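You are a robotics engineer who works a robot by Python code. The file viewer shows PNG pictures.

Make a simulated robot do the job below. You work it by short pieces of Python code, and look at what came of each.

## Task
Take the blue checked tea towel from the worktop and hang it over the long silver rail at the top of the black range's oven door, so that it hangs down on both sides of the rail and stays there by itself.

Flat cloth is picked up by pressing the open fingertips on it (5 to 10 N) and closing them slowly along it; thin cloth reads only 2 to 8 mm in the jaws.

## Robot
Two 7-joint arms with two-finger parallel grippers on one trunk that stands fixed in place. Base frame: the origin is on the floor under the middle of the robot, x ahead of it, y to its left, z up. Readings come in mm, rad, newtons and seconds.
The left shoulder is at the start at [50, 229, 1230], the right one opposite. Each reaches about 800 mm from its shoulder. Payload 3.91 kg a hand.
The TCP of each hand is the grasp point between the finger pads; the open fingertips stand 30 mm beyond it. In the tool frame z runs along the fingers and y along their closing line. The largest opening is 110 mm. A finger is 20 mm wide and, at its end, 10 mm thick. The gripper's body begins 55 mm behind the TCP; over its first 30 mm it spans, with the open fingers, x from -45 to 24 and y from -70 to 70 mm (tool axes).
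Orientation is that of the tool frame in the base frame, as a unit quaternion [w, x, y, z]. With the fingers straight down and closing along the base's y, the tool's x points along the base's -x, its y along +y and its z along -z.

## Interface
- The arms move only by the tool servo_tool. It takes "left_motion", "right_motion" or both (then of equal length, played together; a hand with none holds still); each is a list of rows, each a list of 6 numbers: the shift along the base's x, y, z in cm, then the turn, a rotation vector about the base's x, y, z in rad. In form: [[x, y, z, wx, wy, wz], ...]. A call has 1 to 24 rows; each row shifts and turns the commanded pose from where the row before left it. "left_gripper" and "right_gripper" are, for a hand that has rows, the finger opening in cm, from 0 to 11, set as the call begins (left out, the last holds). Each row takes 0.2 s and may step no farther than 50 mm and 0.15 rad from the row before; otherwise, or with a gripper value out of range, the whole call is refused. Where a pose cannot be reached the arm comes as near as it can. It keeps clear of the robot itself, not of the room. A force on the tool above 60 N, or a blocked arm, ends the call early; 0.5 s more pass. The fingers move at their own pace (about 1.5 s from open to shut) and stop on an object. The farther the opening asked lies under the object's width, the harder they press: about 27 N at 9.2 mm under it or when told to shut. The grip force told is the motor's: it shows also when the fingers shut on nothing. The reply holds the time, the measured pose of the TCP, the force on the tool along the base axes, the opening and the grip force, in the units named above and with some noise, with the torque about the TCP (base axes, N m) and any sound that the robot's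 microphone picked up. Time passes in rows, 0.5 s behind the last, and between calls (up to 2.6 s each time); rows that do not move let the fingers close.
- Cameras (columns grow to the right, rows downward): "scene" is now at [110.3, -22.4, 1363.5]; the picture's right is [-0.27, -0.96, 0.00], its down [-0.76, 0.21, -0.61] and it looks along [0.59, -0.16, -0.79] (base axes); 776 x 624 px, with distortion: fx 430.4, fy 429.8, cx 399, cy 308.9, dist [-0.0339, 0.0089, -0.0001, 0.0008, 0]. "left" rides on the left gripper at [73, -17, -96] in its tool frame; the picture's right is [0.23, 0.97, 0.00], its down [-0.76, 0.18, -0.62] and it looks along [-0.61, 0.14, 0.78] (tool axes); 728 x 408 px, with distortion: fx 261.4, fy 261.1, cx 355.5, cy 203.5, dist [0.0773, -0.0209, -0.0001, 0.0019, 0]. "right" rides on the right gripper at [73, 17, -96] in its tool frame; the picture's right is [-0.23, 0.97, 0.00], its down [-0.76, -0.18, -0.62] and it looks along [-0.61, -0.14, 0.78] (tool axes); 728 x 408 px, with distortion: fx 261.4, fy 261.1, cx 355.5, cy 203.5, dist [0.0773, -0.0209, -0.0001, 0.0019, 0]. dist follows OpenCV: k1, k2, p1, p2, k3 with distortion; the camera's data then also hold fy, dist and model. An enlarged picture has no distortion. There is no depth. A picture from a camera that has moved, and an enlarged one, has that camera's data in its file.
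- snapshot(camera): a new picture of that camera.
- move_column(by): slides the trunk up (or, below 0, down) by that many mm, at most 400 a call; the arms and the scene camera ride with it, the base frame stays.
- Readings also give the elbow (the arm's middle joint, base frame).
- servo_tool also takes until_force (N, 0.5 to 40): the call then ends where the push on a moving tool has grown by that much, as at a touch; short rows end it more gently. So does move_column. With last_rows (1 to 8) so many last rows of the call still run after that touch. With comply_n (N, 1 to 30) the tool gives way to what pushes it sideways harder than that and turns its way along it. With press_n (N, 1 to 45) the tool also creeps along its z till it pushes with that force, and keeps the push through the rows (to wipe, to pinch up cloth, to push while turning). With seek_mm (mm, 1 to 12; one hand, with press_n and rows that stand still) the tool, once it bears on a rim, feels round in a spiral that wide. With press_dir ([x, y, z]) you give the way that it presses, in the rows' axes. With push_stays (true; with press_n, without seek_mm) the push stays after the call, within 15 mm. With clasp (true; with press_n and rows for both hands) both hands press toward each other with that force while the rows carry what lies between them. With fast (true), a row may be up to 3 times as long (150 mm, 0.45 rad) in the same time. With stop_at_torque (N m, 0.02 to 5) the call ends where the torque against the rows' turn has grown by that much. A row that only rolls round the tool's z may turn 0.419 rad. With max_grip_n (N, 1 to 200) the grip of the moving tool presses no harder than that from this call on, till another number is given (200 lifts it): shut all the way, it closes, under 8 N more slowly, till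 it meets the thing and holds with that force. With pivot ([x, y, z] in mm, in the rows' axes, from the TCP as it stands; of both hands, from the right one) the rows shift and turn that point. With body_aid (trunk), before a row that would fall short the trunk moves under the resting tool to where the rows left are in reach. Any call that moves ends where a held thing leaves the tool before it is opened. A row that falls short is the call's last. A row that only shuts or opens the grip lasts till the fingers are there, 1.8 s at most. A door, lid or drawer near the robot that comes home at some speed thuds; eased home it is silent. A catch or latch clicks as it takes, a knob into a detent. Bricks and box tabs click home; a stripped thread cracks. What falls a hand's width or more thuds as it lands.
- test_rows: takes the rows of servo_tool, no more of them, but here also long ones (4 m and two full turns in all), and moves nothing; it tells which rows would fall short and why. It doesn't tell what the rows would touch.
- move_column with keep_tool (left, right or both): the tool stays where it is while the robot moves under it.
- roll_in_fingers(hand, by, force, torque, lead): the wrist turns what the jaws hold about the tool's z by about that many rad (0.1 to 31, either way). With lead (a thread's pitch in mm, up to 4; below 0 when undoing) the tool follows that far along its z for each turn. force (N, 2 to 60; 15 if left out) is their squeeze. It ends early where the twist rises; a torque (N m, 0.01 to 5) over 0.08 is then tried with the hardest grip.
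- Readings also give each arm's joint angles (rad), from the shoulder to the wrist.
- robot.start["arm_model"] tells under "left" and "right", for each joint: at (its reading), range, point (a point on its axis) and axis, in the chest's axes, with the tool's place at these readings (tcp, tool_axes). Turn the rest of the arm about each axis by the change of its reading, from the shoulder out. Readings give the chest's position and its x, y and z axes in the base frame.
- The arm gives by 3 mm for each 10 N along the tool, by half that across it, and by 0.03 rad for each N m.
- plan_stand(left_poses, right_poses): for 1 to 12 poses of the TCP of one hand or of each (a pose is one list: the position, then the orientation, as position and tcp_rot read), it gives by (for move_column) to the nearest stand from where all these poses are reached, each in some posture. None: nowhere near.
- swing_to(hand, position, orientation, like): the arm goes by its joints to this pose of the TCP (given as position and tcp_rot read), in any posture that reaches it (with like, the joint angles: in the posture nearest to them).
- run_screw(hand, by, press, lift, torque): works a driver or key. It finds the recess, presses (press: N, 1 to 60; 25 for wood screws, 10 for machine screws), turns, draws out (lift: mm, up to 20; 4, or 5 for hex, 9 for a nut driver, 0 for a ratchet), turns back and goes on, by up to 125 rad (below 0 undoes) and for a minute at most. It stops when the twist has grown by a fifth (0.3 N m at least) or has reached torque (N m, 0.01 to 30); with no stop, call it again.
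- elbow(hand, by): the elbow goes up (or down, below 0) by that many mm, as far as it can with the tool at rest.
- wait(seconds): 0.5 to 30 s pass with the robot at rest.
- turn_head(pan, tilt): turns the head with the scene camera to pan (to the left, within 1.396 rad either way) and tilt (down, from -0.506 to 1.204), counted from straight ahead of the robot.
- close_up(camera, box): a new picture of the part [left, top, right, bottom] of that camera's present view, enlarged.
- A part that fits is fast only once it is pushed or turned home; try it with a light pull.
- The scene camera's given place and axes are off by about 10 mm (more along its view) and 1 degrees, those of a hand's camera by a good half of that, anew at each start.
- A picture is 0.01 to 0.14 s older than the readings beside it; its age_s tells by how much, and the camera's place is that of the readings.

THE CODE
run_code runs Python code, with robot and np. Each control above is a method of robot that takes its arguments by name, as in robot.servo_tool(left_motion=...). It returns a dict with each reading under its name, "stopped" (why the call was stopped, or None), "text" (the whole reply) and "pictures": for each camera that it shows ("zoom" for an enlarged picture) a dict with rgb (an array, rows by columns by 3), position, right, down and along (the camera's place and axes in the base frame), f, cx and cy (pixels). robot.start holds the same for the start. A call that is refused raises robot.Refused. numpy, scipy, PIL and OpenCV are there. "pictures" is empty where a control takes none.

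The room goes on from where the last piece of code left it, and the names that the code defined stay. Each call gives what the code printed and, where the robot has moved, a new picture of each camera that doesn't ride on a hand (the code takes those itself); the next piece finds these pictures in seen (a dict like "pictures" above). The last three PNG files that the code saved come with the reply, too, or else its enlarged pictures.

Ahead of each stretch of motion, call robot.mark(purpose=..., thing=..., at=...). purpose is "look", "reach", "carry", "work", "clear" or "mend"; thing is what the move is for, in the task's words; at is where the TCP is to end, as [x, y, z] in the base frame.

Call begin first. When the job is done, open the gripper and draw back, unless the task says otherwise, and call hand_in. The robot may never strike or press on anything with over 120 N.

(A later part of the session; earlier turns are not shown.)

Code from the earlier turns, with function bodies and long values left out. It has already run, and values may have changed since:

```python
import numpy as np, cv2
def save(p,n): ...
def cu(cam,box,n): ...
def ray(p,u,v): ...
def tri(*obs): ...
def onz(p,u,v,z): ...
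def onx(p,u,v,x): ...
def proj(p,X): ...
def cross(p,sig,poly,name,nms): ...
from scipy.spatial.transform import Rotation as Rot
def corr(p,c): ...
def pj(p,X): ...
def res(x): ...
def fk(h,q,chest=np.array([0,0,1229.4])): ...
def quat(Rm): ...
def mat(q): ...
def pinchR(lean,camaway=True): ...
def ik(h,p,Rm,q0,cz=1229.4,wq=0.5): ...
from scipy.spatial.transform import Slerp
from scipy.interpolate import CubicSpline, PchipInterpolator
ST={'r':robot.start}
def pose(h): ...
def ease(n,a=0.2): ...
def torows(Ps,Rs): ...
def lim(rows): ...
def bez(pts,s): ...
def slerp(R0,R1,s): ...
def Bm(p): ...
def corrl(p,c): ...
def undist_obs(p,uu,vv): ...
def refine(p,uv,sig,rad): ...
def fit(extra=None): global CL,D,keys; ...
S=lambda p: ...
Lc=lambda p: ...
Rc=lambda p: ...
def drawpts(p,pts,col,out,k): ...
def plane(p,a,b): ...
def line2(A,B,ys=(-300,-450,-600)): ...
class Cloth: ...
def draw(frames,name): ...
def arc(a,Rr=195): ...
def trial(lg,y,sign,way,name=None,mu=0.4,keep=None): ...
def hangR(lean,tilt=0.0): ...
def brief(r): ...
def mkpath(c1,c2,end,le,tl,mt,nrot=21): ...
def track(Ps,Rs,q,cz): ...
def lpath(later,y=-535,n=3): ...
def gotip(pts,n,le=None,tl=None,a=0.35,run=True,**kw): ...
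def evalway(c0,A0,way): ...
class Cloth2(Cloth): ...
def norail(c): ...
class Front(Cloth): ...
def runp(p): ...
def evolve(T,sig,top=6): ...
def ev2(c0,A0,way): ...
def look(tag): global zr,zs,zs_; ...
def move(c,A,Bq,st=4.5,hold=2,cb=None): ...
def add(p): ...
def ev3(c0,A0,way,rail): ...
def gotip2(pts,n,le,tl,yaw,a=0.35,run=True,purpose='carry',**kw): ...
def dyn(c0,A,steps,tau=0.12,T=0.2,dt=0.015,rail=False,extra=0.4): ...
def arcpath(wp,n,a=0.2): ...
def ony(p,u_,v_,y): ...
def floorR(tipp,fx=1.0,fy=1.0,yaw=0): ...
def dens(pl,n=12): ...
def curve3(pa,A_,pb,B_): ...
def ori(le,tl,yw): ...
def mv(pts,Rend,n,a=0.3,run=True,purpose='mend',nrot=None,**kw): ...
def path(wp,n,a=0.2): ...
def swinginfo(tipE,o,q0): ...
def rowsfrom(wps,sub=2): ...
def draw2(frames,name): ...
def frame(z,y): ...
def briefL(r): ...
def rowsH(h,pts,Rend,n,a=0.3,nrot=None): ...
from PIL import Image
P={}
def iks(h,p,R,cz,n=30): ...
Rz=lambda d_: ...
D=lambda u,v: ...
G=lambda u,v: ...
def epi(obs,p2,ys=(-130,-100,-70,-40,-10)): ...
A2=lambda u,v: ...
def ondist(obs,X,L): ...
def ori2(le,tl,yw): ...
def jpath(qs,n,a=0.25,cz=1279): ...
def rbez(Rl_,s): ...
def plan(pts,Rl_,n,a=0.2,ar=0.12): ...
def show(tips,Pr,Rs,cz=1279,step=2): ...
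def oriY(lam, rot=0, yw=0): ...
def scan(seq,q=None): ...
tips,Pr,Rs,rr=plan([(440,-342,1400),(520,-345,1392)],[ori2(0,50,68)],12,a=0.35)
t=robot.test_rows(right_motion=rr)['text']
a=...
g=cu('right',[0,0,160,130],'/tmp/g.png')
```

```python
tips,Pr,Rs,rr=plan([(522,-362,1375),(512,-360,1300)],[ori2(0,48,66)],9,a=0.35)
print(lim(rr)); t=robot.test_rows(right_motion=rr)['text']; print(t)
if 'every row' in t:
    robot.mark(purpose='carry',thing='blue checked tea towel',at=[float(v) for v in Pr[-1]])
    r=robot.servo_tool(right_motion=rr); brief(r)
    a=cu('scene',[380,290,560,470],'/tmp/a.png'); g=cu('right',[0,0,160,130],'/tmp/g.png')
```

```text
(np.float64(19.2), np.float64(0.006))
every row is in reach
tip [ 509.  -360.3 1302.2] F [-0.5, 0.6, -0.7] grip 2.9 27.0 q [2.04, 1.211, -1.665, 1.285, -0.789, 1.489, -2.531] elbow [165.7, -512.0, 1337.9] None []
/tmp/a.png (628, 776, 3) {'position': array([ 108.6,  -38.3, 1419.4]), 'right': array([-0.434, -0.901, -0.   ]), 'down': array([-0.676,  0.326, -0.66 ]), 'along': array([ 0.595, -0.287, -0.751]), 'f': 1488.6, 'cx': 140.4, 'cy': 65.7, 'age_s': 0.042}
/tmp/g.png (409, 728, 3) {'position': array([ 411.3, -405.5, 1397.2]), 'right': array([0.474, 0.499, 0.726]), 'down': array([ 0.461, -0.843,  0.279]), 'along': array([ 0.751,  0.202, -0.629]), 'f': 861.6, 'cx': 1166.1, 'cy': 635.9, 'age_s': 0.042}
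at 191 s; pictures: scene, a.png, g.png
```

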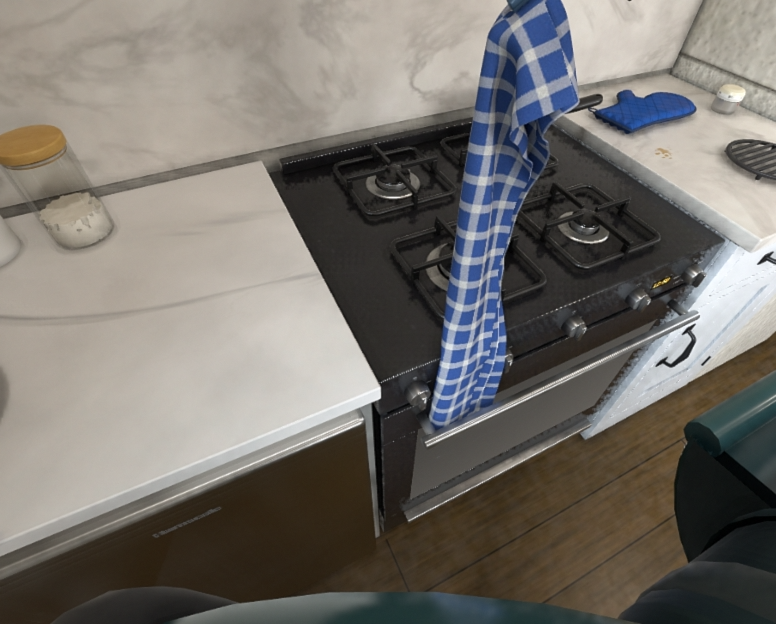

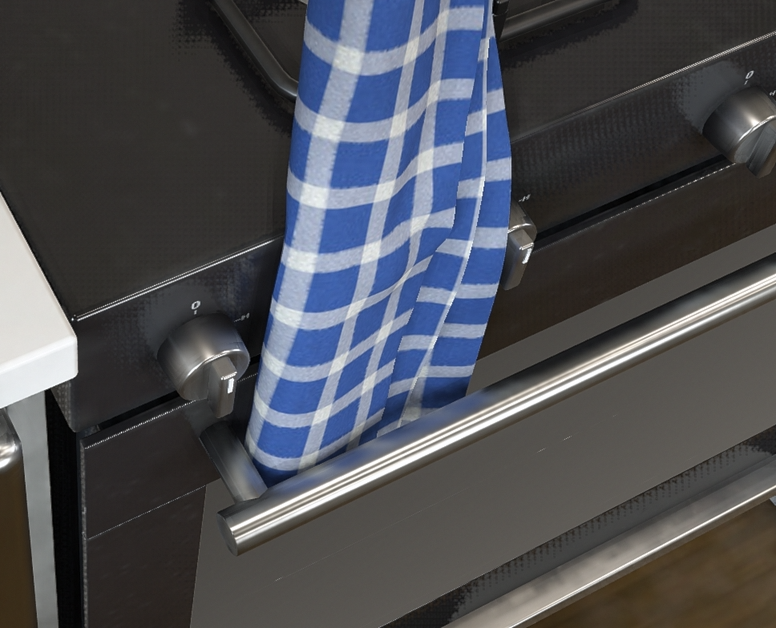

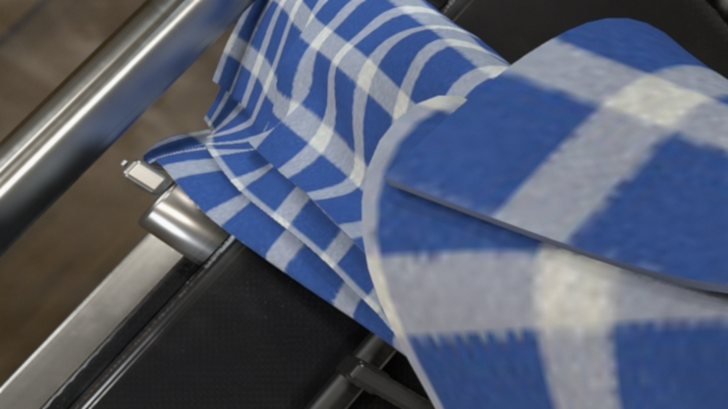

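```python
def wpath(p0,R0,wp,n,a=0.15):
    Pw=np.array([p0]+[w[0] for w in wp],float); Rw=[R0]+[w[1] for w in wp]
    d=np.r_[0,np.cumsum(np.linalg.norm(np.diff(Pw,axis=0),axis=1))]; s=np.minimum(ease(n,a)*d[-1],d[-1])
    tips=CubicSpline(d,Pw,bc_type='natural')(s); Rs=Slerp(d,Rot.from_matrix(Rw))(s).as_matrix(); Pr=tips-30*Rs[:,:,2]
    return tips,Pr,Rs,torows(Pr,Rs)
pr,Rr=pose('right'); tipr=pr+30*Rr[:,2]; qr=np.array(ST['r']['right_joint angles'])
def trk(tips,Pr,Rs,cz,q,step=3):
    for i,(t_,p_,R_) in enumerate(zip(tips,Pr,Rs)):
        q,e=ik('right',p_,R_,q,cz)
        if i%step==0 or i==len(tips)-1: print('  ',t_.round(0),R_[:,2].round(2),q.round(2),round(e,1),fk('right',q,np.array([0,0,cz]))[2][3].round(0))
    return q
for dz in (-150,-250):
  for (tl,yw) in ((35,66),(20,60),(45,66)):
    print(dz,tl,yw); Re=ori2(0,tl,yw)
    wp=[((440,-356,985),slerp(Rr,Re,0.4)),((370,-354,920),slerp(Rr,Re,0.7)),((280,-352,880),Re),((225,-350,790),Re),((235,-350,680),Re),((285,-350,560),Re)]
    tips,Pr,Rs,rr=wpath(tipr+[0,0,dz],Rr,wp,24); trk(tips,Pr,Rs,1281+dz,qr)
```

```text
-150 35 66
   [ 509. -360. 1152.] [ 0.3   0.68 -0.67] [ 2.04  1.21 -1.66  1.29 -0.79  1.49 -2.53] 0.0 [ 164. -513. 1187.]
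   [ 496. -359. 1109.] [ 0.29  0.67 -0.68] [ 1.99  1.3  -1.69  1.42 -0.81  1.41 -2.55] 0.0 [ 145. -522. 1171.]
   [ 457. -357. 1012.] [ 0.28  0.63 -0.72] [ 1.88  1.47 -1.78  1.67 -0.89  1.23 -2.61] 0.0 [  99. -536. 1142.]
   [ 389. -354.  932.] [ 0.26  0.59 -0.77] [ 1.79  1.68 -1.87  1.93 -1.02  1.1  -2.63] 0.0 [  37. -539. 1122.]
   [ 292. -352.  888.] [ 0.24  0.53 -0.81] [ 1.7   1.97 -1.9   2.2  -1.19  1.09 -2.65] 0.0 [ -53. -522. 1111.]
   [ 229. -350.  804.] [ 0.23  0.52 -0.82] [ 1.63  2.11 -2.18  2.22 -1.31  0.88 -2.86] 0.0 [ -93. -504. 1110.]
   [ 230. -350.  698.] [ 0.23  0.52 -0.82] [ 1.62  1.78 -2.57  2.01 -1.21  0.43 -3.  ] 8.5 [  -2. -535. 1112.]
   [ 266. -350.  600.] [ 0.23  0.52 -0.82] [-0.52  0.96 -0.14  1.64 -1.57  0.76 -3.  ] 9.7 [ -23. -481.  965.]
   [ 285. -350.  560.] [ 0.23  0.52 -0.82] [-0.32  0.94 -0.37  1.49 -1.57  0.7  -3.  ] 17.3 [   9. -475.  946.]
-150 20 60
   [ 509. -360. 1152.] [ 0.3   0.68 -0.67] [ 2.04  1.21 -1.66  1.29 -0.79  1.49 -2.53] 0.0 [ 164. -513. 1187.]
   [ 496. -359. 1109.] [ 0.29  0.65 -0.7 ] [ 2.    1.29 -1.7   1.42 -0.84  1.42 -2.52] 0.0 [ 146. -521. 1173.]
   [ 457. -357. 1012.] [ 0.27  0.57 -0.78] [ 1.92  1.45 -1.79  1.7  -0.98  1.26 -2.49] 0.0 [ 104. -535. 1146.]
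   [ 389. -354.  932.] [ 0.23  0.45 -0.86] [ 1.84  1.64 -1.86  1.99 -1.22  1.18 -2.38] 0.0 [  50. -540. 1125.]
   [ 292. -352.  888.] [ 0.18  0.32 -0.93] [ 1.76  1.89 -1.87  2.31 -1.47  1.22 -2.24] 0.0 [ -27. -529. 1110.]
   [ 229. -350.  804.] [ 0.17  0.3  -0.94] [ 1.63  2.04 -2.14  2.38 -1.73  0.98 -2.31] 0.0 [ -75. -513. 1112.]
   [ 230. -350.  698.] [ 0.17  0.3  -0.94] [ 1.63  1.74 -2.55  2.15 -1.95  0.54 -2.15] 0.0 [  11. -537. 1112.]
   [ 266. -350.  600.] [ 0.17  0.3  -0.94] [ 1.18  1.26 -2.39  1.78 -2.19  0.15 -1.69] 0.0 [ 145. -520. 1076.]
   [ 285. -350.  560.] [ 0.17  0.3  -0.94] [ 1.09  1.1  -2.38  1.6  -2.15  0.05 -1.65] 0.0 [ 179. -499. 1047.]
-150 45 66
   [ 509. -360. 1152.] [ 0.3   0.68 -0.67] [ 2.04  1.21 -1.66  1.29 -0.79  1.49 -2.53] 0.0 [ 164. -513. 1187.]
   [ 496. -359. 1109.] [ 0.3   0.68 -0.67] [ 1.99  1.3  -1.69  1.42 -0.8   1.4  -2.56] 0.0 [ 143. -523. 1169.]
   [ 457. -357. 1012.] [ 0.3   0.67 -0.68] [ 1.86  1.49 -1.78  1.67 -0.83  1.21 -2.66] 0.0 [  94. -536. 1140.]
   [ 389. -354.  932.] [ 0.29  0.66 -0.69] [ 1.76  1.71 -1.89  1.9  -0.89  1.05 -2.77] 0.0 [  28. -539. 1120.]
   [ 292. -352.  888.] [ 0.29  0.65 -0.71] [ 1.68  2.01 -1.96  2.12 -0.99  1.02 -2.89] 0.0 [ -63. -518. 1111.]
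   [ 229. -350.  804.] [ 0.29  0.65 -0.71] [ 2.06  2.36 -2.37  2.11 -1.3   1.2  -3.  ] 0.0 [-127. -458. 1019.]
   [ 230. -350.  698.] [ 0.29  0.65 -0.71] [ 2.37  2.57 -2.57  1.94 -1.62  1.35 -3.  ] 31.3 [-116. -407.  938.]
   [ 266. -350.  600.] [ 0.29  0.65 -0.71] [ 2.49  2.57 -2.57  1.76 -1.68  1.4  -3.  ] 114.9 [ -92. -407.  919.]
   [ 285. -350.  560.] [ 0.29  0.65 -0.71] [ 2.56  2.57 -2.57  1.66 -1.7   1.43 -3.  ] 151.2 [ -75. -407.  909.]
-250 35 66
   [ 509. -360. 1052.] [ 0.3   0.68 -0.67] [ 2.04  1.21 -1.66  1.29 -0.79  1.49 -2.53] 0.0 [ 164. -513. 1087.]
   [ 481. -358. 1026.] [ 0.29  0.66 -0.69] [ 2.04  1.32 -1.68  1.46 -0.83  1.45 -2.49] 0.0 [ 136. -525. 1072.]
   [ 416. -355.  959.] [ 0.27  0.61 -0.75] [ 2.01  1.56 -1.72  1.79 -0.94  1.39 -2.45] 0.0 [  73. -539. 1039.]
   [ 340. -353.  907.] [ 0.25  0.56 -0.79] [ 1.97  1.81 -1.73  2.07 -1.04  1.39 -2.43] 0.0 [   0. -535. 1006.]
   [ 259. -351.  862.] [ 0.23  0.52 -0.82] [ 1.93  2.11 -1.75  2.3  -1.13  1.43 -2.51] 0.0 [ -83. -504.  977.]
   [ 223. -350.  774.] [ 0.23  0.52 -0.82] [ 1.87  2.29 -2.02  2.33 -1.31  1.27 -2.72] 0.0 [-129. -475.  967.]
   [ 235. -350.  681.] [ 0.23  0.52 -0.82] [ 1.95  2.19 -2.41  2.17 -1.46  1.02 -2.83] 0.0 [-101. -489.  955.]
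   [ 268. -350.  595.] [ 0.23  0.52 -0.82] [ 1.63  1.63 -2.57  1.95 -1.1   0.39 -3.  ] 9.3 [  44. -539. 1014.]
   [ 285. -350.  560.] [ 0.23  0.52 -0.82] [-0.58  1.23 -0.17  1.77 -1.32  0.64 -3.  ] 0.0 [   7. -520.  930.]
-250 20 60
   [ 509. -360. 1052.] [ 0.3   0.68 -0.67] [ 2.04  1.21 -1.66  1.29 -0.79  1.49 -2.53] 0.0 [ 164. -513. 1087.]
   [ 481. -358. 1026.] [ 0.29  0.63 -0.72] [ 2.06  1.31 -1.68  1.47 -0.87  1.47 -2.45] 0.0 [ 139. -523. 1076.]
   [ 416. -355.  959.] [ 0.25  0.5  -0.83] [ 2.05  1.51 -1.72  1.82 -1.05  1.45 -2.3 ] 0.0 [  86. -537. 1046.]
   [ 340. -353.  907.] [ 0.2   0.38 -0.9 ] [ 2.03  1.72 -1.72  2.13 -1.2   1.5  -2.18] 0.0 [  26. -538. 1016.]
   [ 259. -351.  862.] [ 0.17  0.3  -0.94] [ 1.99  1.99 -1.72  2.41 -1.31  1.56 -2.15] 0.0 [ -48. -520.  984.]
   [ 223. -350.  774.] [ 0.17  0.3  -0.94] [ 1.89  2.19 -1.99  2.48 -1.57  1.36 -2.32] 0.0 [-106. -491.  972.]
   [ 235. -350.  681.] [ 0.17  0.3  -0.94] [ 1.9   2.08 -2.38  2.33 -1.82  1.05 -2.33] 0.0 [ -77. -507.  973.]
   [ 268. -350.  595.] [ 0.17  0.3  -0.94] [ 1.67  1.58 -2.57  2.07 -1.87  0.5  -2.11] 0.0 [  59. -539. 1015.]
   [ 285. -350.  560.] [ 0.17  0.3  -0.94] [ 1.54  1.38 -2.56  1.94 -1.87  0.32 -2.  ] 0.0 [ 118. -532. 1012.]
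-250 45 66
   [ 509. -360. 1052.] [ 0.3   0.68 -0.67] [ 2.04  1.21 -1.66  1.29 -0.79  1.49 -2.53] 0.0 [ 164. -513. 1087.]
   [ 481. -358. 1026.] [ 0.3   0.68 -0.67] [ 2.03  1.33 -1.68  1.46 -0.81  1.44 -2.51] 0.0 [ 134. -526. 1070.]
   [ 416. -355.  959.] [ 0.29  0.66 -0.69] [ 1.98  1.59 -1.72  1.79 -0.87  1.34 -2.52] 0.0 [  63. -539. 1033.]
   [ 340. -353.  907.] [ 0.29  0.65 -0.7 ] [ 1.94  1.87 -1.76  2.05 -0.93  1.31 -2.56] 0.0 [ -17. -531. 1001.]
   [ 259. -351.  862.] [ 0.29  0.65 -0.71] [ 1.9   2.18 -1.8   2.24 -0.99  1.34 -2.68] 0.0 [-102. -494.  975.]
   [ 223. -350.  774.] [ 0.29  0.65 -0.71] [ 1.86  2.32 -2.07  2.24 -1.14  1.22 -2.92] 0.0 [-138. -467.  964.]
   [ 235. -350.  681.] [ 0.29  0.65 -0.71] [ 2.24  2.45 -2.45  2.06 -1.42  1.31 -3.  ] 0.0 [-122. -436.  876.]
   [ 268. -350.  595.] [ 0.29  0.65 -0.71] [ 2.49  2.57 -2.57  1.88 -1.64  1.42 -3.  ] 40.2 [ -90. -407.  818.]
   [ 285. -350.  560.] [ 0.29  0.65 -0.71] [ 2.53  2.57 -2.57  1.81 -1.66  1.43 -3.  ] 72.4 [ -81. -407.  813.]
at 191 s; pictures: none, as the robot has not moved
```

```python
for (tl,yw) in ((50,66),(50,50),(60,55),(45,40)):
    print(tl,yw); Re=ori2(0,tl,yw)
    wp=[((475,-357,1120),slerp(Rr,Re,0.3)),((435,-355,985),slerp(Rr,Re,0.6)),((370,-352,920),slerp(Rr,Re,0.8)),((285,-350,875),Re),((240,-348,790),Re),((255,-346,690),Re)]
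    tips,Pr,Rs,rr=wpath(tipr,Rr,wp,24); trk(tips,Pr,Rs,1281,qr); print(lim(rr),robot.test_rows(right_motion=rr)['text'][:250])
```

```text
50 66
   [ 509. -360. 1302.] [ 0.3   0.68 -0.67] [ 2.04  1.21 -1.66  1.29 -0.79  1.49 -2.53] 0.0 [ 164. -513. 1337.]
   [ 501. -359. 1260.] [ 0.3   0.68 -0.66] [ 1.98  1.29 -1.69  1.4  -0.79  1.4  -2.57] 0.0 [ 147. -522. 1320.]
   [ 482. -358. 1158.] [ 0.3   0.69 -0.66] [ 1.82  1.42 -1.78  1.57 -0.78  1.18 -2.72] 0.0 [ 116. -532. 1293.]
   [ 462. -356. 1054.] [ 0.31  0.69 -0.66] [ 1.63  1.45 -1.9   1.61 -0.7   0.96 -2.96] 0.0 [ 106. -535. 1278.]
   [ 418. -354.  961.] [ 0.31  0.69 -0.65] [-0.06  1.31 -0.26  1.64 -0.96  0.97 -3.  ] 0.0 [  64. -527. 1195.]
   [ 332. -351.  901.] [ 0.31  0.7  -0.65] [-0.43  0.71  0.41  1.75 -1.5   1.37 -3.  ] 0.0 [ -29. -437. 1064.]
   [ 254. -349.  835.] [ 0.31  0.7  -0.64] [-0.68  0.67  0.39  1.83 -1.57  1.22 -3.  ] 33.4 [ -86. -427. 1083.]
   [ 244. -347.  733.] [ 0.31  0.7  -0.64] [-0.59  0.84 -0.05  1.63 -1.57  0.8  -3.  ] 60.3 [ -49. -459. 1097.]
   [ 255. -346.  690.] [ 0.31  0.7  -0.64] [-0.44  0.85 -0.26  1.5  -1.57  0.68 -3.  ] 69.3 [ -20. -459. 1085.]
(np.float64(35.8), np.float64(0.002)) right hand would fall short: row 16, 17, 18, 19, 20, 21, 22, 23 (row 16: joint 7 at its end (1 is at the shoulder); short by 21.0 mm and 0.0 rad; another posture of the arm reaches the last pose; with body_aid the robot looks for a place from which t
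50 50
   [ 509. -360. 1302.] [ 0.3   0.68 -0.67] [ 2.04  1.21 -1.66  1.29 -0.79  1.49 -2.53] 0.0 [ 164. -513. 1337.]
   [ 501. -359. 1260.] [ 0.31  0.68 -0.66] [ 1.98  1.3  -1.69  1.42 -0.8   1.38 -2.55] 0.0 [ 144. -523. 1320.]
   [ 482. -358. 1158.] [ 0.35  0.66 -0.66] [ 1.83  1.45 -1.79  1.62 -0.81  1.13 -2.64] 0.0 [ 106. -534. 1292.]
   [ 462. -356. 1054.] [ 0.39  0.65 -0.66] [ 1.66  1.51 -1.92  1.71 -0.76  0.85 -2.83] 0.0 [  89. -537. 1278.]
   [ 418. -354.  961.] [ 0.43  0.62 -0.65] [-0.2   1.49 -0.31  1.77 -0.75  0.63 -3.  ] 0.1 [  62. -538. 1247.]
   [ 332. -351.  901.] [ 0.47  0.6  -0.65] [-0.89  1.14  0.31  1.89 -1.05  0.63 -3.  ] 0.0 [ -33. -514. 1189.]
   [ 254. -349.  835.] [ 0.49  0.59 -0.64] [-0.77  0.51  0.47  1.87 -1.57  1.07 -3.  ] 11.9 [-122. -388. 1077.]
   [ 244. -347.  733.] [ 0.49  0.59 -0.64] [-0.69  0.66  0.11  1.64 -1.57  0.72 -3.  ] 40.4 [ -89. -421. 1081.]
   [ 255. -346.  690.] [ 0.49  0.59 -0.64] [-0.56  0.69 -0.06  1.5  -1.57  0.63 -3.  ] 49.7 [ -61. -425. 1067.]
(np.float64(35.8), np.float64(0.021)) right hand would fall short: row 18, 19, 20, 21, 22, 23 (row 18: joint 7 at its end (1 is at the shoulder); short by 24.0 mm and 0.0 rad; another posture of the arm reaches the last pose; with body_aid the robot looks for a place from which the rows 
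60 55
   [ 509. -360. 1302.] [ 0.3   0.68 -0.67] [ 2.04  1.21 -1.66  1.29 -0.79  1.49 -2.53] 0.0 [ 164. -513. 1337.]
   [ 501. -359. 1260.] [ 0.31  0.69 -0.66] [ 1.98  1.3  -1.69  1.41 -0.79  1.38 -2.56] 0.0 [ 144. -523. 1319.]
   [ 482. -358. 1158.] [ 0.35  0.7  -0.63] [ 1.81  1.45 -1.79  1.6  -0.76  1.12 -2.71] 0.0 [ 106. -535. 1290.]
   [ 462. -356. 1054.] [ 0.39  0.7  -0.6 ] [ 1.62  1.5  -1.92  1.66 -0.61  0.86 -3.  ] 0.0 [  91. -537. 1276.]
   [ 418. -354.  961.] [ 0.43  0.71 -0.56] [-0.31  1.2   0.02  1.67 -0.96  0.9  -3.  ] 0.0 [  34. -518. 1167.]
   [ 332. -351.  901.] [ 0.48  0.71 -0.52] [-0.39  0.44  0.59  1.75 -1.57  1.47 -3.  ] 3.4 [ -40. -370. 1019.]
   [ 254. -349.  835.] [ 0.5   0.71 -0.5 ] [-0.64  0.41  0.55  1.8  -1.57  1.3  -3.  ] 43.4 [-103. -363. 1046.]
   [ 244. -347.  733.] [ 0.5   0.71 -0.5 ] [-0.64  0.6   0.17  1.62 -1.57  0.88 -3.  ] 76.3 [ -86. -408. 1066.]
   [ 255. -346.  690.] [ 0.5   0.71 -0.5 ] [-0.54  0.65 -0.    1.49 -1.57  0.74 -3.  ] 86.5 [ -60. -417. 1059.]
(np.float64(35.8), np.float64(0.021)) right hand would fall short: row 16, 17, 18, 19, 20, 21, 22, 23 (row 16: joint 7 at its end (1 is at the shoulder); short by 34.0 mm and 0.017 rad; another posture of the arm reaches the last pose; with body_aid the robot looks for a place from which
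45 40
   [ 509. -360. 1302.] [ 0.3   0.68 -0.67] [ 2.04  1.21 -1.66  1.29 -0.79  1.49 -2.53] 0.0 [ 164. -513. 1337.]
   [ 501. -359. 1260.] [ 0.32  0.67 -0.67] [ 1.99  1.3  -1.7   1.43 -0.81  1.38 -2.53] 0.0 [ 143. -523. 1320.]
   [ 482. -358. 1158.] [ 0.37  0.64 -0.68] [ 1.85  1.46 -1.8   1.65 -0.86  1.11 -2.57] 0.0 [ 103. -535. 1292.]
   [ 462. -356. 1054.] [ 0.42  0.6  -0.68] [ 1.69  1.53 -1.93  1.77 -0.88  0.8  -2.66] 0.0 [  82. -538. 1278.]
   [ 418. -354.  961.] [ 0.47  0.54 -0.69] [ 1.52  1.57 -2.09  1.86 -0.83  0.47 -2.8 ] 0.0 [  66. -539. 1270.]
   [ 332. -351.  901.] [ 0.52  0.49 -0.7 ] [ 1.66  1.74 -2.49  2.01 -0.79  0.23 -3.  ] 0.0 [  12. -537. 1262.]
   [ 254. -349.  835.] [ 0.54  0.45 -0.71] [ 1.29  1.6  -2.57  1.96 -1.97 -0.33 -1.87] 0.0 [  48. -539. 1264.]
   [ 244. -347.  733.] [ 0.54  0.45 -0.71] [ 0.89  1.15 -2.51  1.59 -1.64 -0.73 -1.97] 0.0 [ 146. -507. 1182.]
   [ 255. -346.  690.] [ 0.54  0.45 -0.71] [ 0.78  1.   -2.47  1.39 -1.61 -0.79 -1.88] 0.0 [ 164. -483. 1143.]
(np.float64(35.8), np.float64(0.035)) right hand would fall short: row 21, 22 (row 21: joint 7 at its end (1 is at the shoulder); short by 34.0 mm and 0.017 rad; another posture of the arm reaches the last pose; with body_aid the robot looks for a place from which the rows are in reach)
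at 191 s; pictures: scene
```

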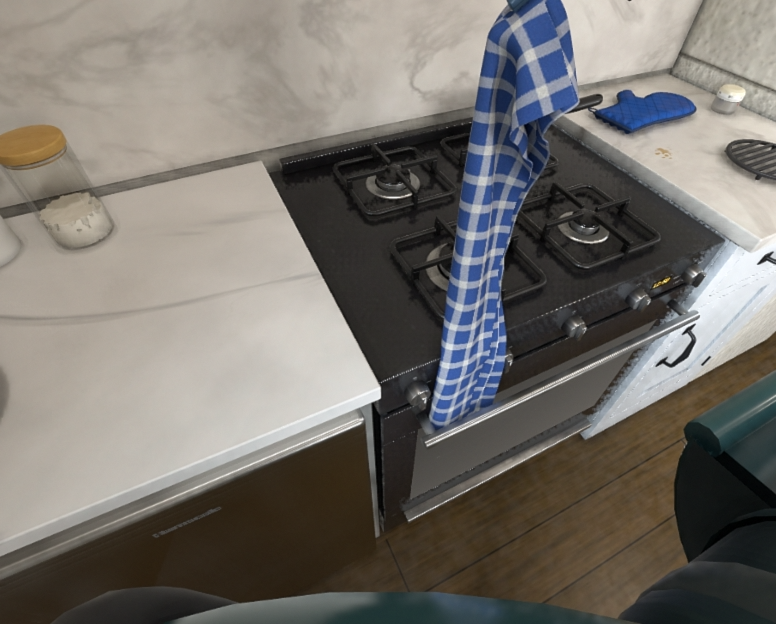

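```python
for (tl,yw) in ((10,60),(5,45),(15,66),(0,30)):
    print(tl,yw); Re=ori2(0,tl,yw)
    wp=[((475,-354,1120),slerp(Rr,Re,0.4)),((435,-348,985),slerp(Rr,Re,0.75)),((370,-343,920),slerp(Rr,Re,0.95)),((285,-340,875),Re),((240,-338,790),Re),((255,-336,690),Re)]
    tips,Pr,Rs,rr=wpath(tipr,Rr,wp,24); trk(tips,Pr,Rs,1281,qr); print(lim(rr),robot.test_rows(right_motion=rr)['text'][:250])
```

```text
10 60
   [ 509. -360. 1302.] [ 0.3   0.68 -0.67] [ 2.04  1.21 -1.66  1.29 -0.79  1.49 -2.53] 0.0 [ 164. -513. 1337.]
   [ 501. -359. 1260.] [ 0.29  0.64 -0.71] [ 2.01  1.27 -1.7   1.4  -0.84  1.43 -2.52] 0.0 [ 152. -519. 1325.]
   [ 482. -355. 1158.] [ 0.25  0.53 -0.81] [ 1.91  1.35 -1.8   1.61 -1.    1.27 -2.49] 0.0 [ 133. -527. 1305.]
   [ 462. -351. 1054.] [ 0.2   0.4  -0.89] [ 1.79  1.36 -1.92  1.73 -1.2   1.1  -2.4 ] 0.0 [ 134. -528. 1292.]
   [ 418. -346.  961.] [ 0.14  0.26 -0.96] [ 1.67  1.35 -2.05  1.86 -1.47  0.96 -2.2 ] 0.0 [ 137. -527. 1280.]
   [ 332. -341.  902.] [ 0.09  0.17 -0.98] [ 1.57  1.45 -2.16  2.08 -1.81  0.88 -1.95] 0.0 [ 104. -535. 1270.]
   [ 254. -339.  835.] [ 0.09  0.15 -0.98] [ 1.38  1.47 -2.3   2.14 -2.18  0.67 -1.71] 0.0 [  92. -536. 1259.]
   [ 244. -337.  733.] [ 0.09  0.15 -0.98] [ 1.04  1.19 -2.26  1.85 -2.48  0.43 -1.37] 0.0 [ 155. -512. 1205.]
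   [ 255. -336.  690.] [ 0.09  0.15 -0.98] [ 0.95  1.06 -2.22  1.66 -2.49  0.35 -1.32] 0.0 [ 177. -492. 1175.]
(np.float64(35.8), np.float64(0.058)) every row is in reach
5 45
   [ 509. -360. 1302.] [ 0.3   0.68 -0.67] [ 2.04  1.21 -1.66  1.29 -0.79  1.49 -2.53] 0.0 [ 164. -513. 1337.]
   [ 501. -359. 1260.] [ 0.29  0.63 -0.72] [ 2.01  1.27 -1.7   1.41 -0.86  1.42 -2.49] 0.0 [ 151. -519. 1326.]
   [ 482. -355. 1158.] [ 0.26  0.5  -0.82] [ 1.93  1.36 -1.81  1.64 -1.04  1.26 -2.37] 0.0 [ 131. -528. 1306.]
   [ 462. -351. 1054.] [ 0.21  0.35 -0.91] [ 1.81  1.35 -1.93  1.77 -1.28  1.11 -2.18] 0.0 [ 135. -528. 1295.]
   [ 418. -346.  961.] [ 0.13  0.18 -0.97] [ 1.7   1.32 -2.06  1.9  -1.57  1.   -1.88] 0.0 [ 145. -525. 1283.]
   [ 332. -341.  902.] [ 0.07  0.08 -0.99] [ 1.59  1.39 -2.18  2.11 -1.9   0.96 -1.57] 0.0 [ 121. -531. 1271.]
   [ 254. -339.  835.] [ 0.06  0.06 -1.  ] [ 1.38  1.41 -2.31  2.17 -2.26  0.79 -1.32] 0.0 [ 110. -533. 1256.]
   [ 244. -337.  733.] [ 0.06  0.06 -1.  ] [ 1.07  1.15 -2.28  1.87 -2.51  0.56 -1.03] 0.0 [ 168. -505. 1202.]
   [ 255. -336.  690.] [ 0.06  0.06 -1.  ] [ 0.98  1.02 -2.25  1.69 -2.52  0.48 -0.98] 0.0 [ 189. -485. 1173.]
(np.float64(35.8), np.float64(0.072)) every row is in reach
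15 66
   [ 509. -360. 1302.] [ 0.3   0.68 -0.67] [ 2.04  1.21 -1.66  1.29 -0.79  1.49 -2.53] 0.0 [ 164. -513. 1337.]
   [ 501. -359. 1260.] [ 0.29  0.65 -0.71] [ 2.    1.27 -1.7   1.4  -0.84  1.43 -2.54] 0.0 [ 152. -519. 1325.]
   [ 482. -355. 1158.] [ 0.25  0.56 -0.79] [ 1.89  1.36 -1.79  1.59 -0.97  1.27 -2.55] 0.0 [ 132. -528. 1304.]
   [ 462. -351. 1054.] [ 0.2   0.45 -0.87] [ 1.77  1.37 -1.91  1.71 -1.13  1.09 -2.52] 0.0 [ 131. -529. 1290.]
   [ 418. -346.  961.] [ 0.15  0.33 -0.93] [ 1.65  1.37 -2.03  1.84 -1.37  0.92 -2.39] 0.0 [ 129. -529. 1278.]
   [ 332. -341.  902.] [ 0.11  0.25 -0.96] [ 1.54  1.49 -2.15  2.05 -1.7   0.81 -2.18] 0.0 [  92. -537. 1269.]
   [ 254. -339.  835.] [ 0.11  0.24 -0.97] [ 1.37  1.51 -2.3   2.11 -2.04  0.57 -1.99] 0.0 [  79. -538. 1261.]
   [ 244. -337.  733.] [ 0.11  0.24 -0.97] [ 1.01  1.23 -2.23  1.81 -2.37  0.3  -1.62] 0.0 [ 145. -516. 1207.]
   [ 255. -336.  690.] [ 0.11  0.24 -0.97] [ 0.92  1.09 -2.2   1.62 -2.36  0.22 -1.58] 0.0 [ 168. -496. 1176.]
(np.float64(35.8), np.float64(0.05)) every row is in reach
0 30
   [ 509. -360. 1302.] [ 0.3   0.68 -0.67] [ 2.04  1.21 -1.66  1.29 -0.79  1.49 -2.53] 0.0 [ 164. -513. 1337.]
   [ 501. -359. 1260.] [ 0.3   0.62 -0.72] [ 2.02  1.27 -1.71  1.42 -0.87  1.42 -2.45] 0.0 [ 150. -520. 1326.]
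   [ 482. -355. 1158.] [ 0.27  0.48 -0.84] [ 1.94  1.36 -1.82  1.66 -1.08  1.26 -2.25] 0.0 [ 131. -528. 1307.]
   [ 462. -351. 1054.] [ 0.2   0.3  -0.93] [ 1.83  1.33 -1.95  1.79 -1.33  1.13 -1.97] 0.0 [ 139. -526. 1297.]
   [ 418. -346.  961.] [ 0.1   0.12 -0.99] [ 1.71  1.27 -2.08  1.89 -1.6   1.05 -1.6 ] 0.0 [ 157. -520. 1287.]
   [ 332. -341.  902.] [ 0.02  0.02 -1.  ] [ 1.61  1.33 -2.19  2.09 -1.88  1.04 -1.27] 0.0 [ 141. -526. 1273.]
   [ 254. -339.  835.] [ 0.  0. -1.] [ 1.41  1.34 -2.31  2.16 -2.21  0.89 -1.03] 0.0 [ 131. -528. 1254.]
   [ 244. -337.  733.] [ 0.  0. -1.] [ 1.11  1.09 -2.3   1.86 -2.41  0.65 -0.8 ] 0.0 [ 184. -497. 1200.]
   [ 255. -336.  690.] [ 0.  0. -1.] [ 1.02  0.97 -2.28  1.68 -2.39  0.56 -0.78] 0.0 [ 204. -476. 1171.]
(np.float64(35.8), np.float64(0.09)) every row is in reach
at 191 s; pictures: scene
```

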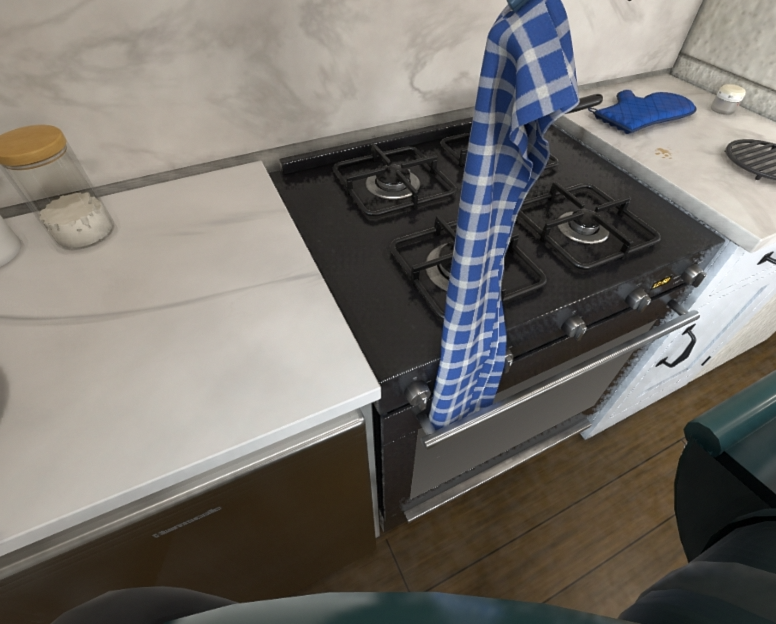

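```python
Re=ori2(0,8,62)
wp=[((470,-350,1130),slerp(Rr,Re,0.45)),((418,-338,965),slerp(Rr,Re,0.95))]
tips,Pr,Rs,rr=wpath(tipr,Rr,wp,20,a=0.2); t=robot.test_rows(right_motion=rr)['text']; print(lim(rr),t)
if 'every row' in t:
    robot.mark(purpose='carry',thing='blue checked tea towel',at=[float(v) for v in Pr[-1]])
    r=robot.servo_tool(right_motion=rr); brief(r)
    a=cu('scene',[340,240,600,560],'/tmp/a.png')
    P['right']=robot.snapshot(camera='right')['pictures']['right']; save(P['right'],'/tmp/right.png')
```

```text
(np.float64(21.5), np.float64(0.045)) every row is in reach
tip [ 420.3 -337.6  963.6] F [-0.1, 0.6, -0.5] grip 2.9 26.7 q [1.696, 1.258, -2.047, 1.876, -1.552, 1.066, -2.075] elbow [161.3, -522.2, 1284.9] None []
/tmp/a.png (628, 776, 3) {'position': array([ 108.7,  -38.3, 1419.2]), 'right': array([-0.434, -0.901,  0.   ]), 'down': array([-0.677,  0.326, -0.66 ]), 'along': array([ 0.595, -0.287, -0.751]), 'f': 832.2, 'cx': 248.4, 'cy': 134.3, 'age_s': 0.02}
at 196 s; pictures: scene, a.png, right.png
```

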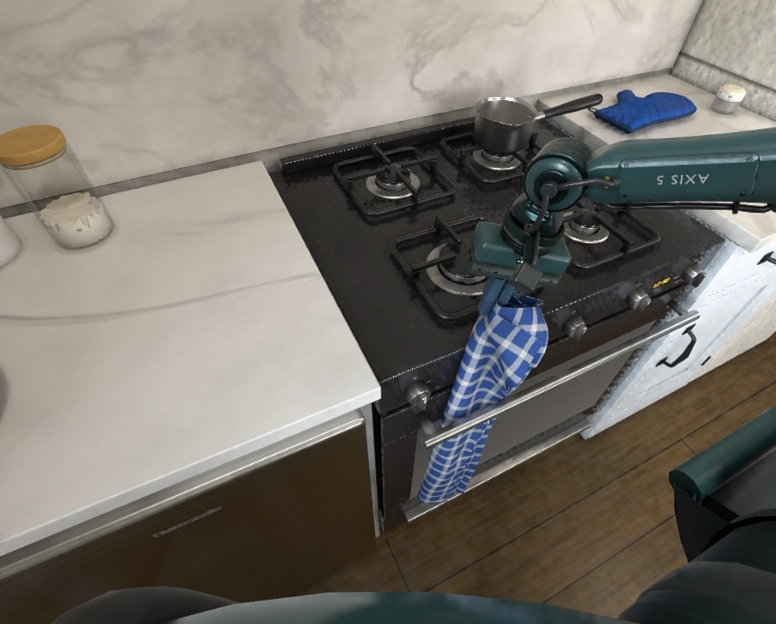

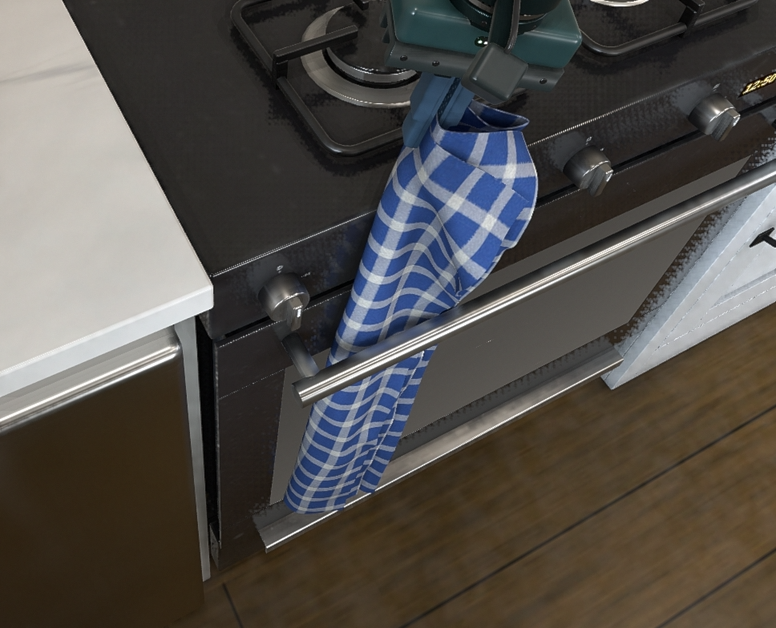

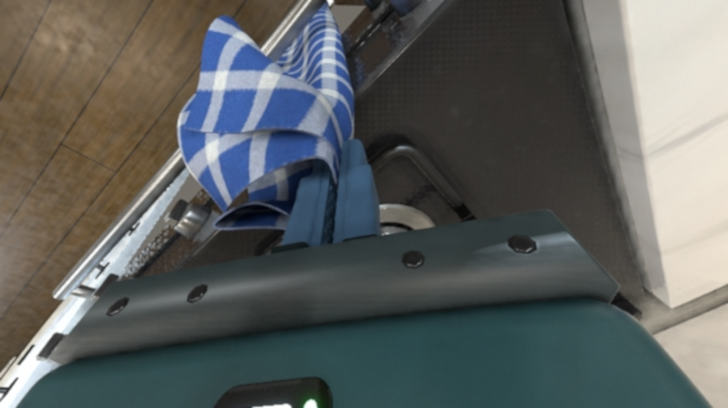

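```python
pr,Rr=pose('right'); tipr=pr+30*Rr[:,2]; qr=np.array(ST['r']['right_joint angles'])
Re=ori2(0,4,55)
wp=[((335,-337,945),slerp(Rr,Re,0.3)),((255,-336,888),slerp(Rr,Re,0.7)),((208,-335,795),Re),((208,-335,705),Re),((235,-335,625),Re)]
tips,Pr,Rs,rr=wpath(tipr,Rr,wp,24,a=0.15); trk(tips,Pr,Rs,1281,qr); t=robot.test_rows(right_motion=rr)['text']; print(lim(rr),t)
if 'every row' in t:
    robot.mark(purpose='carry',thing='blue checked tea towel',at=[float(v) for v in Pr[-1]])
    r=robot.servo_tool(right_motion=rr); brief(r)
    a=cu('scene',[360,320,620,600],'/tmp/a.png')
    P['right']=robot.snapshot(camera='right')['pictures']['right']; save(P['right'],'/tmp/right.png')
```

```text
[ 420. -338.  964.] [ 0.08  0.16 -0.98] [ 1.69  1.26 -2.05  1.87 -1.55  1.06 -2.08] 0.0 [ 162. -519. 1286.]
   [ 392. -337.  959.] [ 0.08  0.15 -0.99] [ 1.7   1.33 -2.07  1.98 -1.62  1.07 -2.02] 0.0 [ 141. -526. 1283.]
   [ 327. -337.  942.] [ 0.07  0.12 -0.99] [ 1.66  1.48 -2.12  2.18 -1.78  1.06 -1.9 ] 0.0 [  94. -536. 1275.]
   [ 270. -336.  904.] [ 0.06  0.1  -0.99] [ 1.56  1.56 -2.22  2.28 -2.01  0.98 -1.76] 0.0 [  68. -539. 1269.]
   [ 228. -335.  849.] [ 0.05  0.07 -1.  ] [ 1.42  1.51 -2.34  2.26 -2.28  0.83 -1.55] 0.0 [  82. -537. 1262.]
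   [ 206. -335.  785.] [ 0.04  0.06 -1.  ] [ 1.2   1.33 -2.37  2.11 -2.54  0.68 -1.24] 0.0 [ 128. -526. 1236.]
   [ 206. -335.  716.] [ 0.04  0.06 -1.  ] [ 0.99  1.13 -2.31  1.87 -2.67  0.55 -1.05] 0.0 [ 164. -503. 1191.]
   [ 224. -335.  651.] [ 0.04  0.06 -1.  ] [ 0.87  0.94 -2.27  1.58 -2.65  0.42 -1.  ] 0.0 [ 191. -470. 1144.]
   [ 235. -335.  625.] [ 0.04  0.06 -1.  ] [ 0.83  0.85 -2.27  1.44 -2.61  0.36 -1.  ] 0.0 [ 201. -452. 1125.]
(np.float64(22.9), np.float64(0.015)) every row is in reach
tip [ 233.8 -335.   625.1] F [0.7, 0.5, 0.9] grip 2.9 26.7 q [0.73, 0.904, -2.098, 1.454, -2.539, 0.41, -1.182] elbow [180.1, -459.9, 1117.2] None []
/tmp/a.png (628, 776, 3) {'position': array([ 108.7,  -38.2, 1417.2]), 'right': array([-0.434, -0.901,  0.   ]), 'down': array([-0.676,  0.326, -0.66 ]), 'along': array([ 0.595, -0.287, -0.751]), 'f': 944.8, 'cx': 184.4, 'cy': -24.5, 'age_s': 0.018}
at 202 s; pictures: scene, a.png, right.png
```

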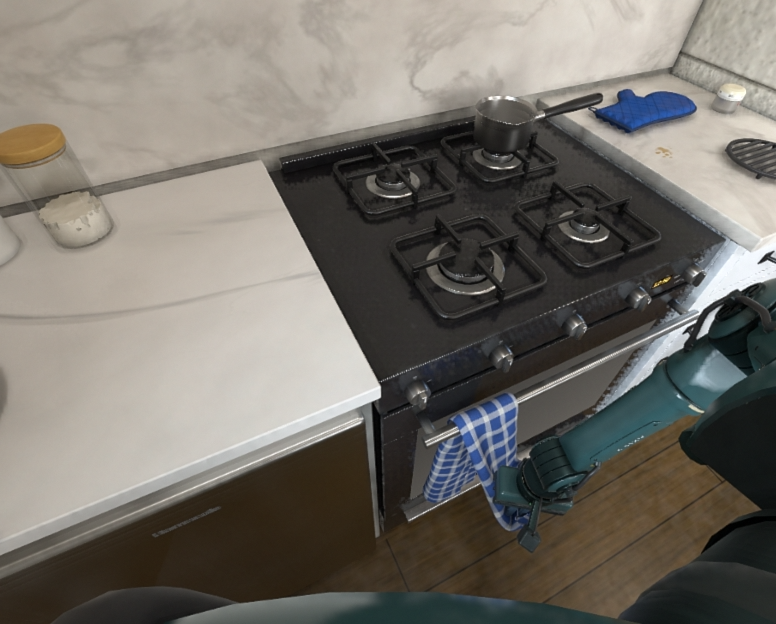

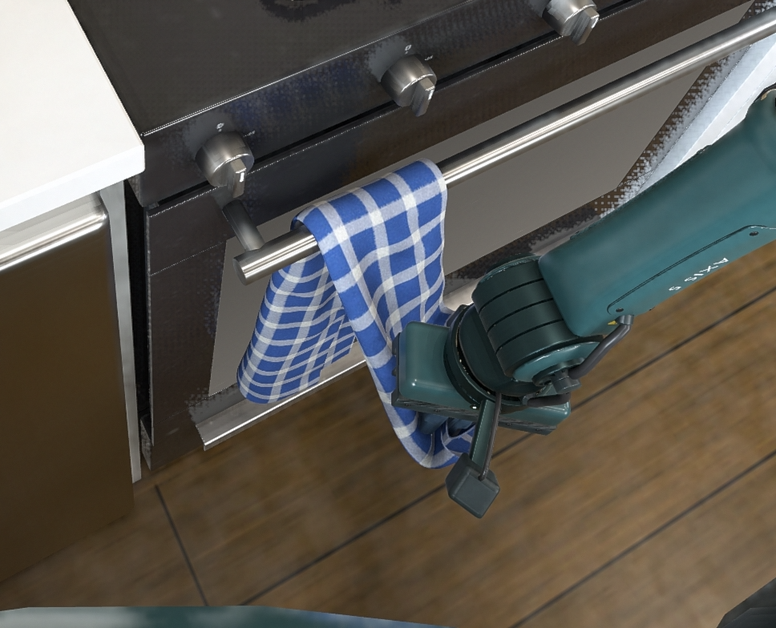

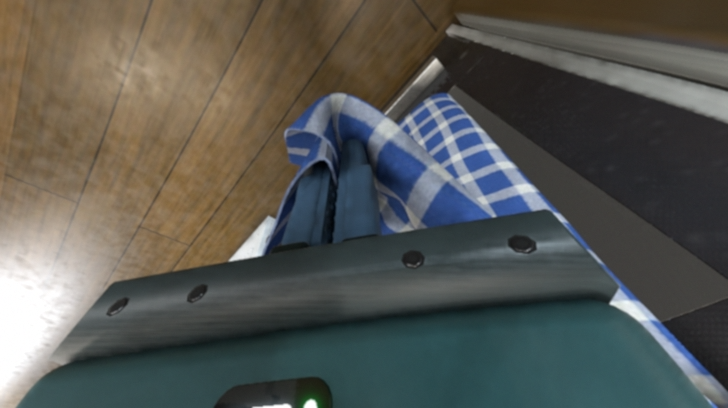

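```python
a=cu('scene',[415,385,545,535],'/tmp/a.png'); g=cu('right',[260,60,728,408],'/tmp/g.png')
Image.open('/tmp/a.png').resize((1552,1256),Image.LANCZOS).save('/tmp/a2x.png')
```

```text
/tmp/a.png (628, 776, 3) {'position': array([ 108.7,  -38.2, 1417.2]), 'right': array([-0.434, -0.901,  0.   ]), 'down': array([-0.676,  0.326, -0.66 ]), 'along': array([ 0.595, -0.287, -0.751]), 'f': 1769.4, 'cx': 51.5, 'cy': -313.6, 'age_s': 0.018}
/tmp/g.png (409, 728, 3) {'position': array([ 179.2, -286.5,  750.5]), 'right': array([0.743, 0.666, 0.068]), 'down': array([ 0.495, -0.616,  0.613]), 'along': array([ 0.45 , -0.421, -0.787]), 'f': 317.5, 'cx': 298.0, 'cy': 169.8, 'age_s': 0.015}
at 202 s; pictures: a.png, g.png, a2x.png
```

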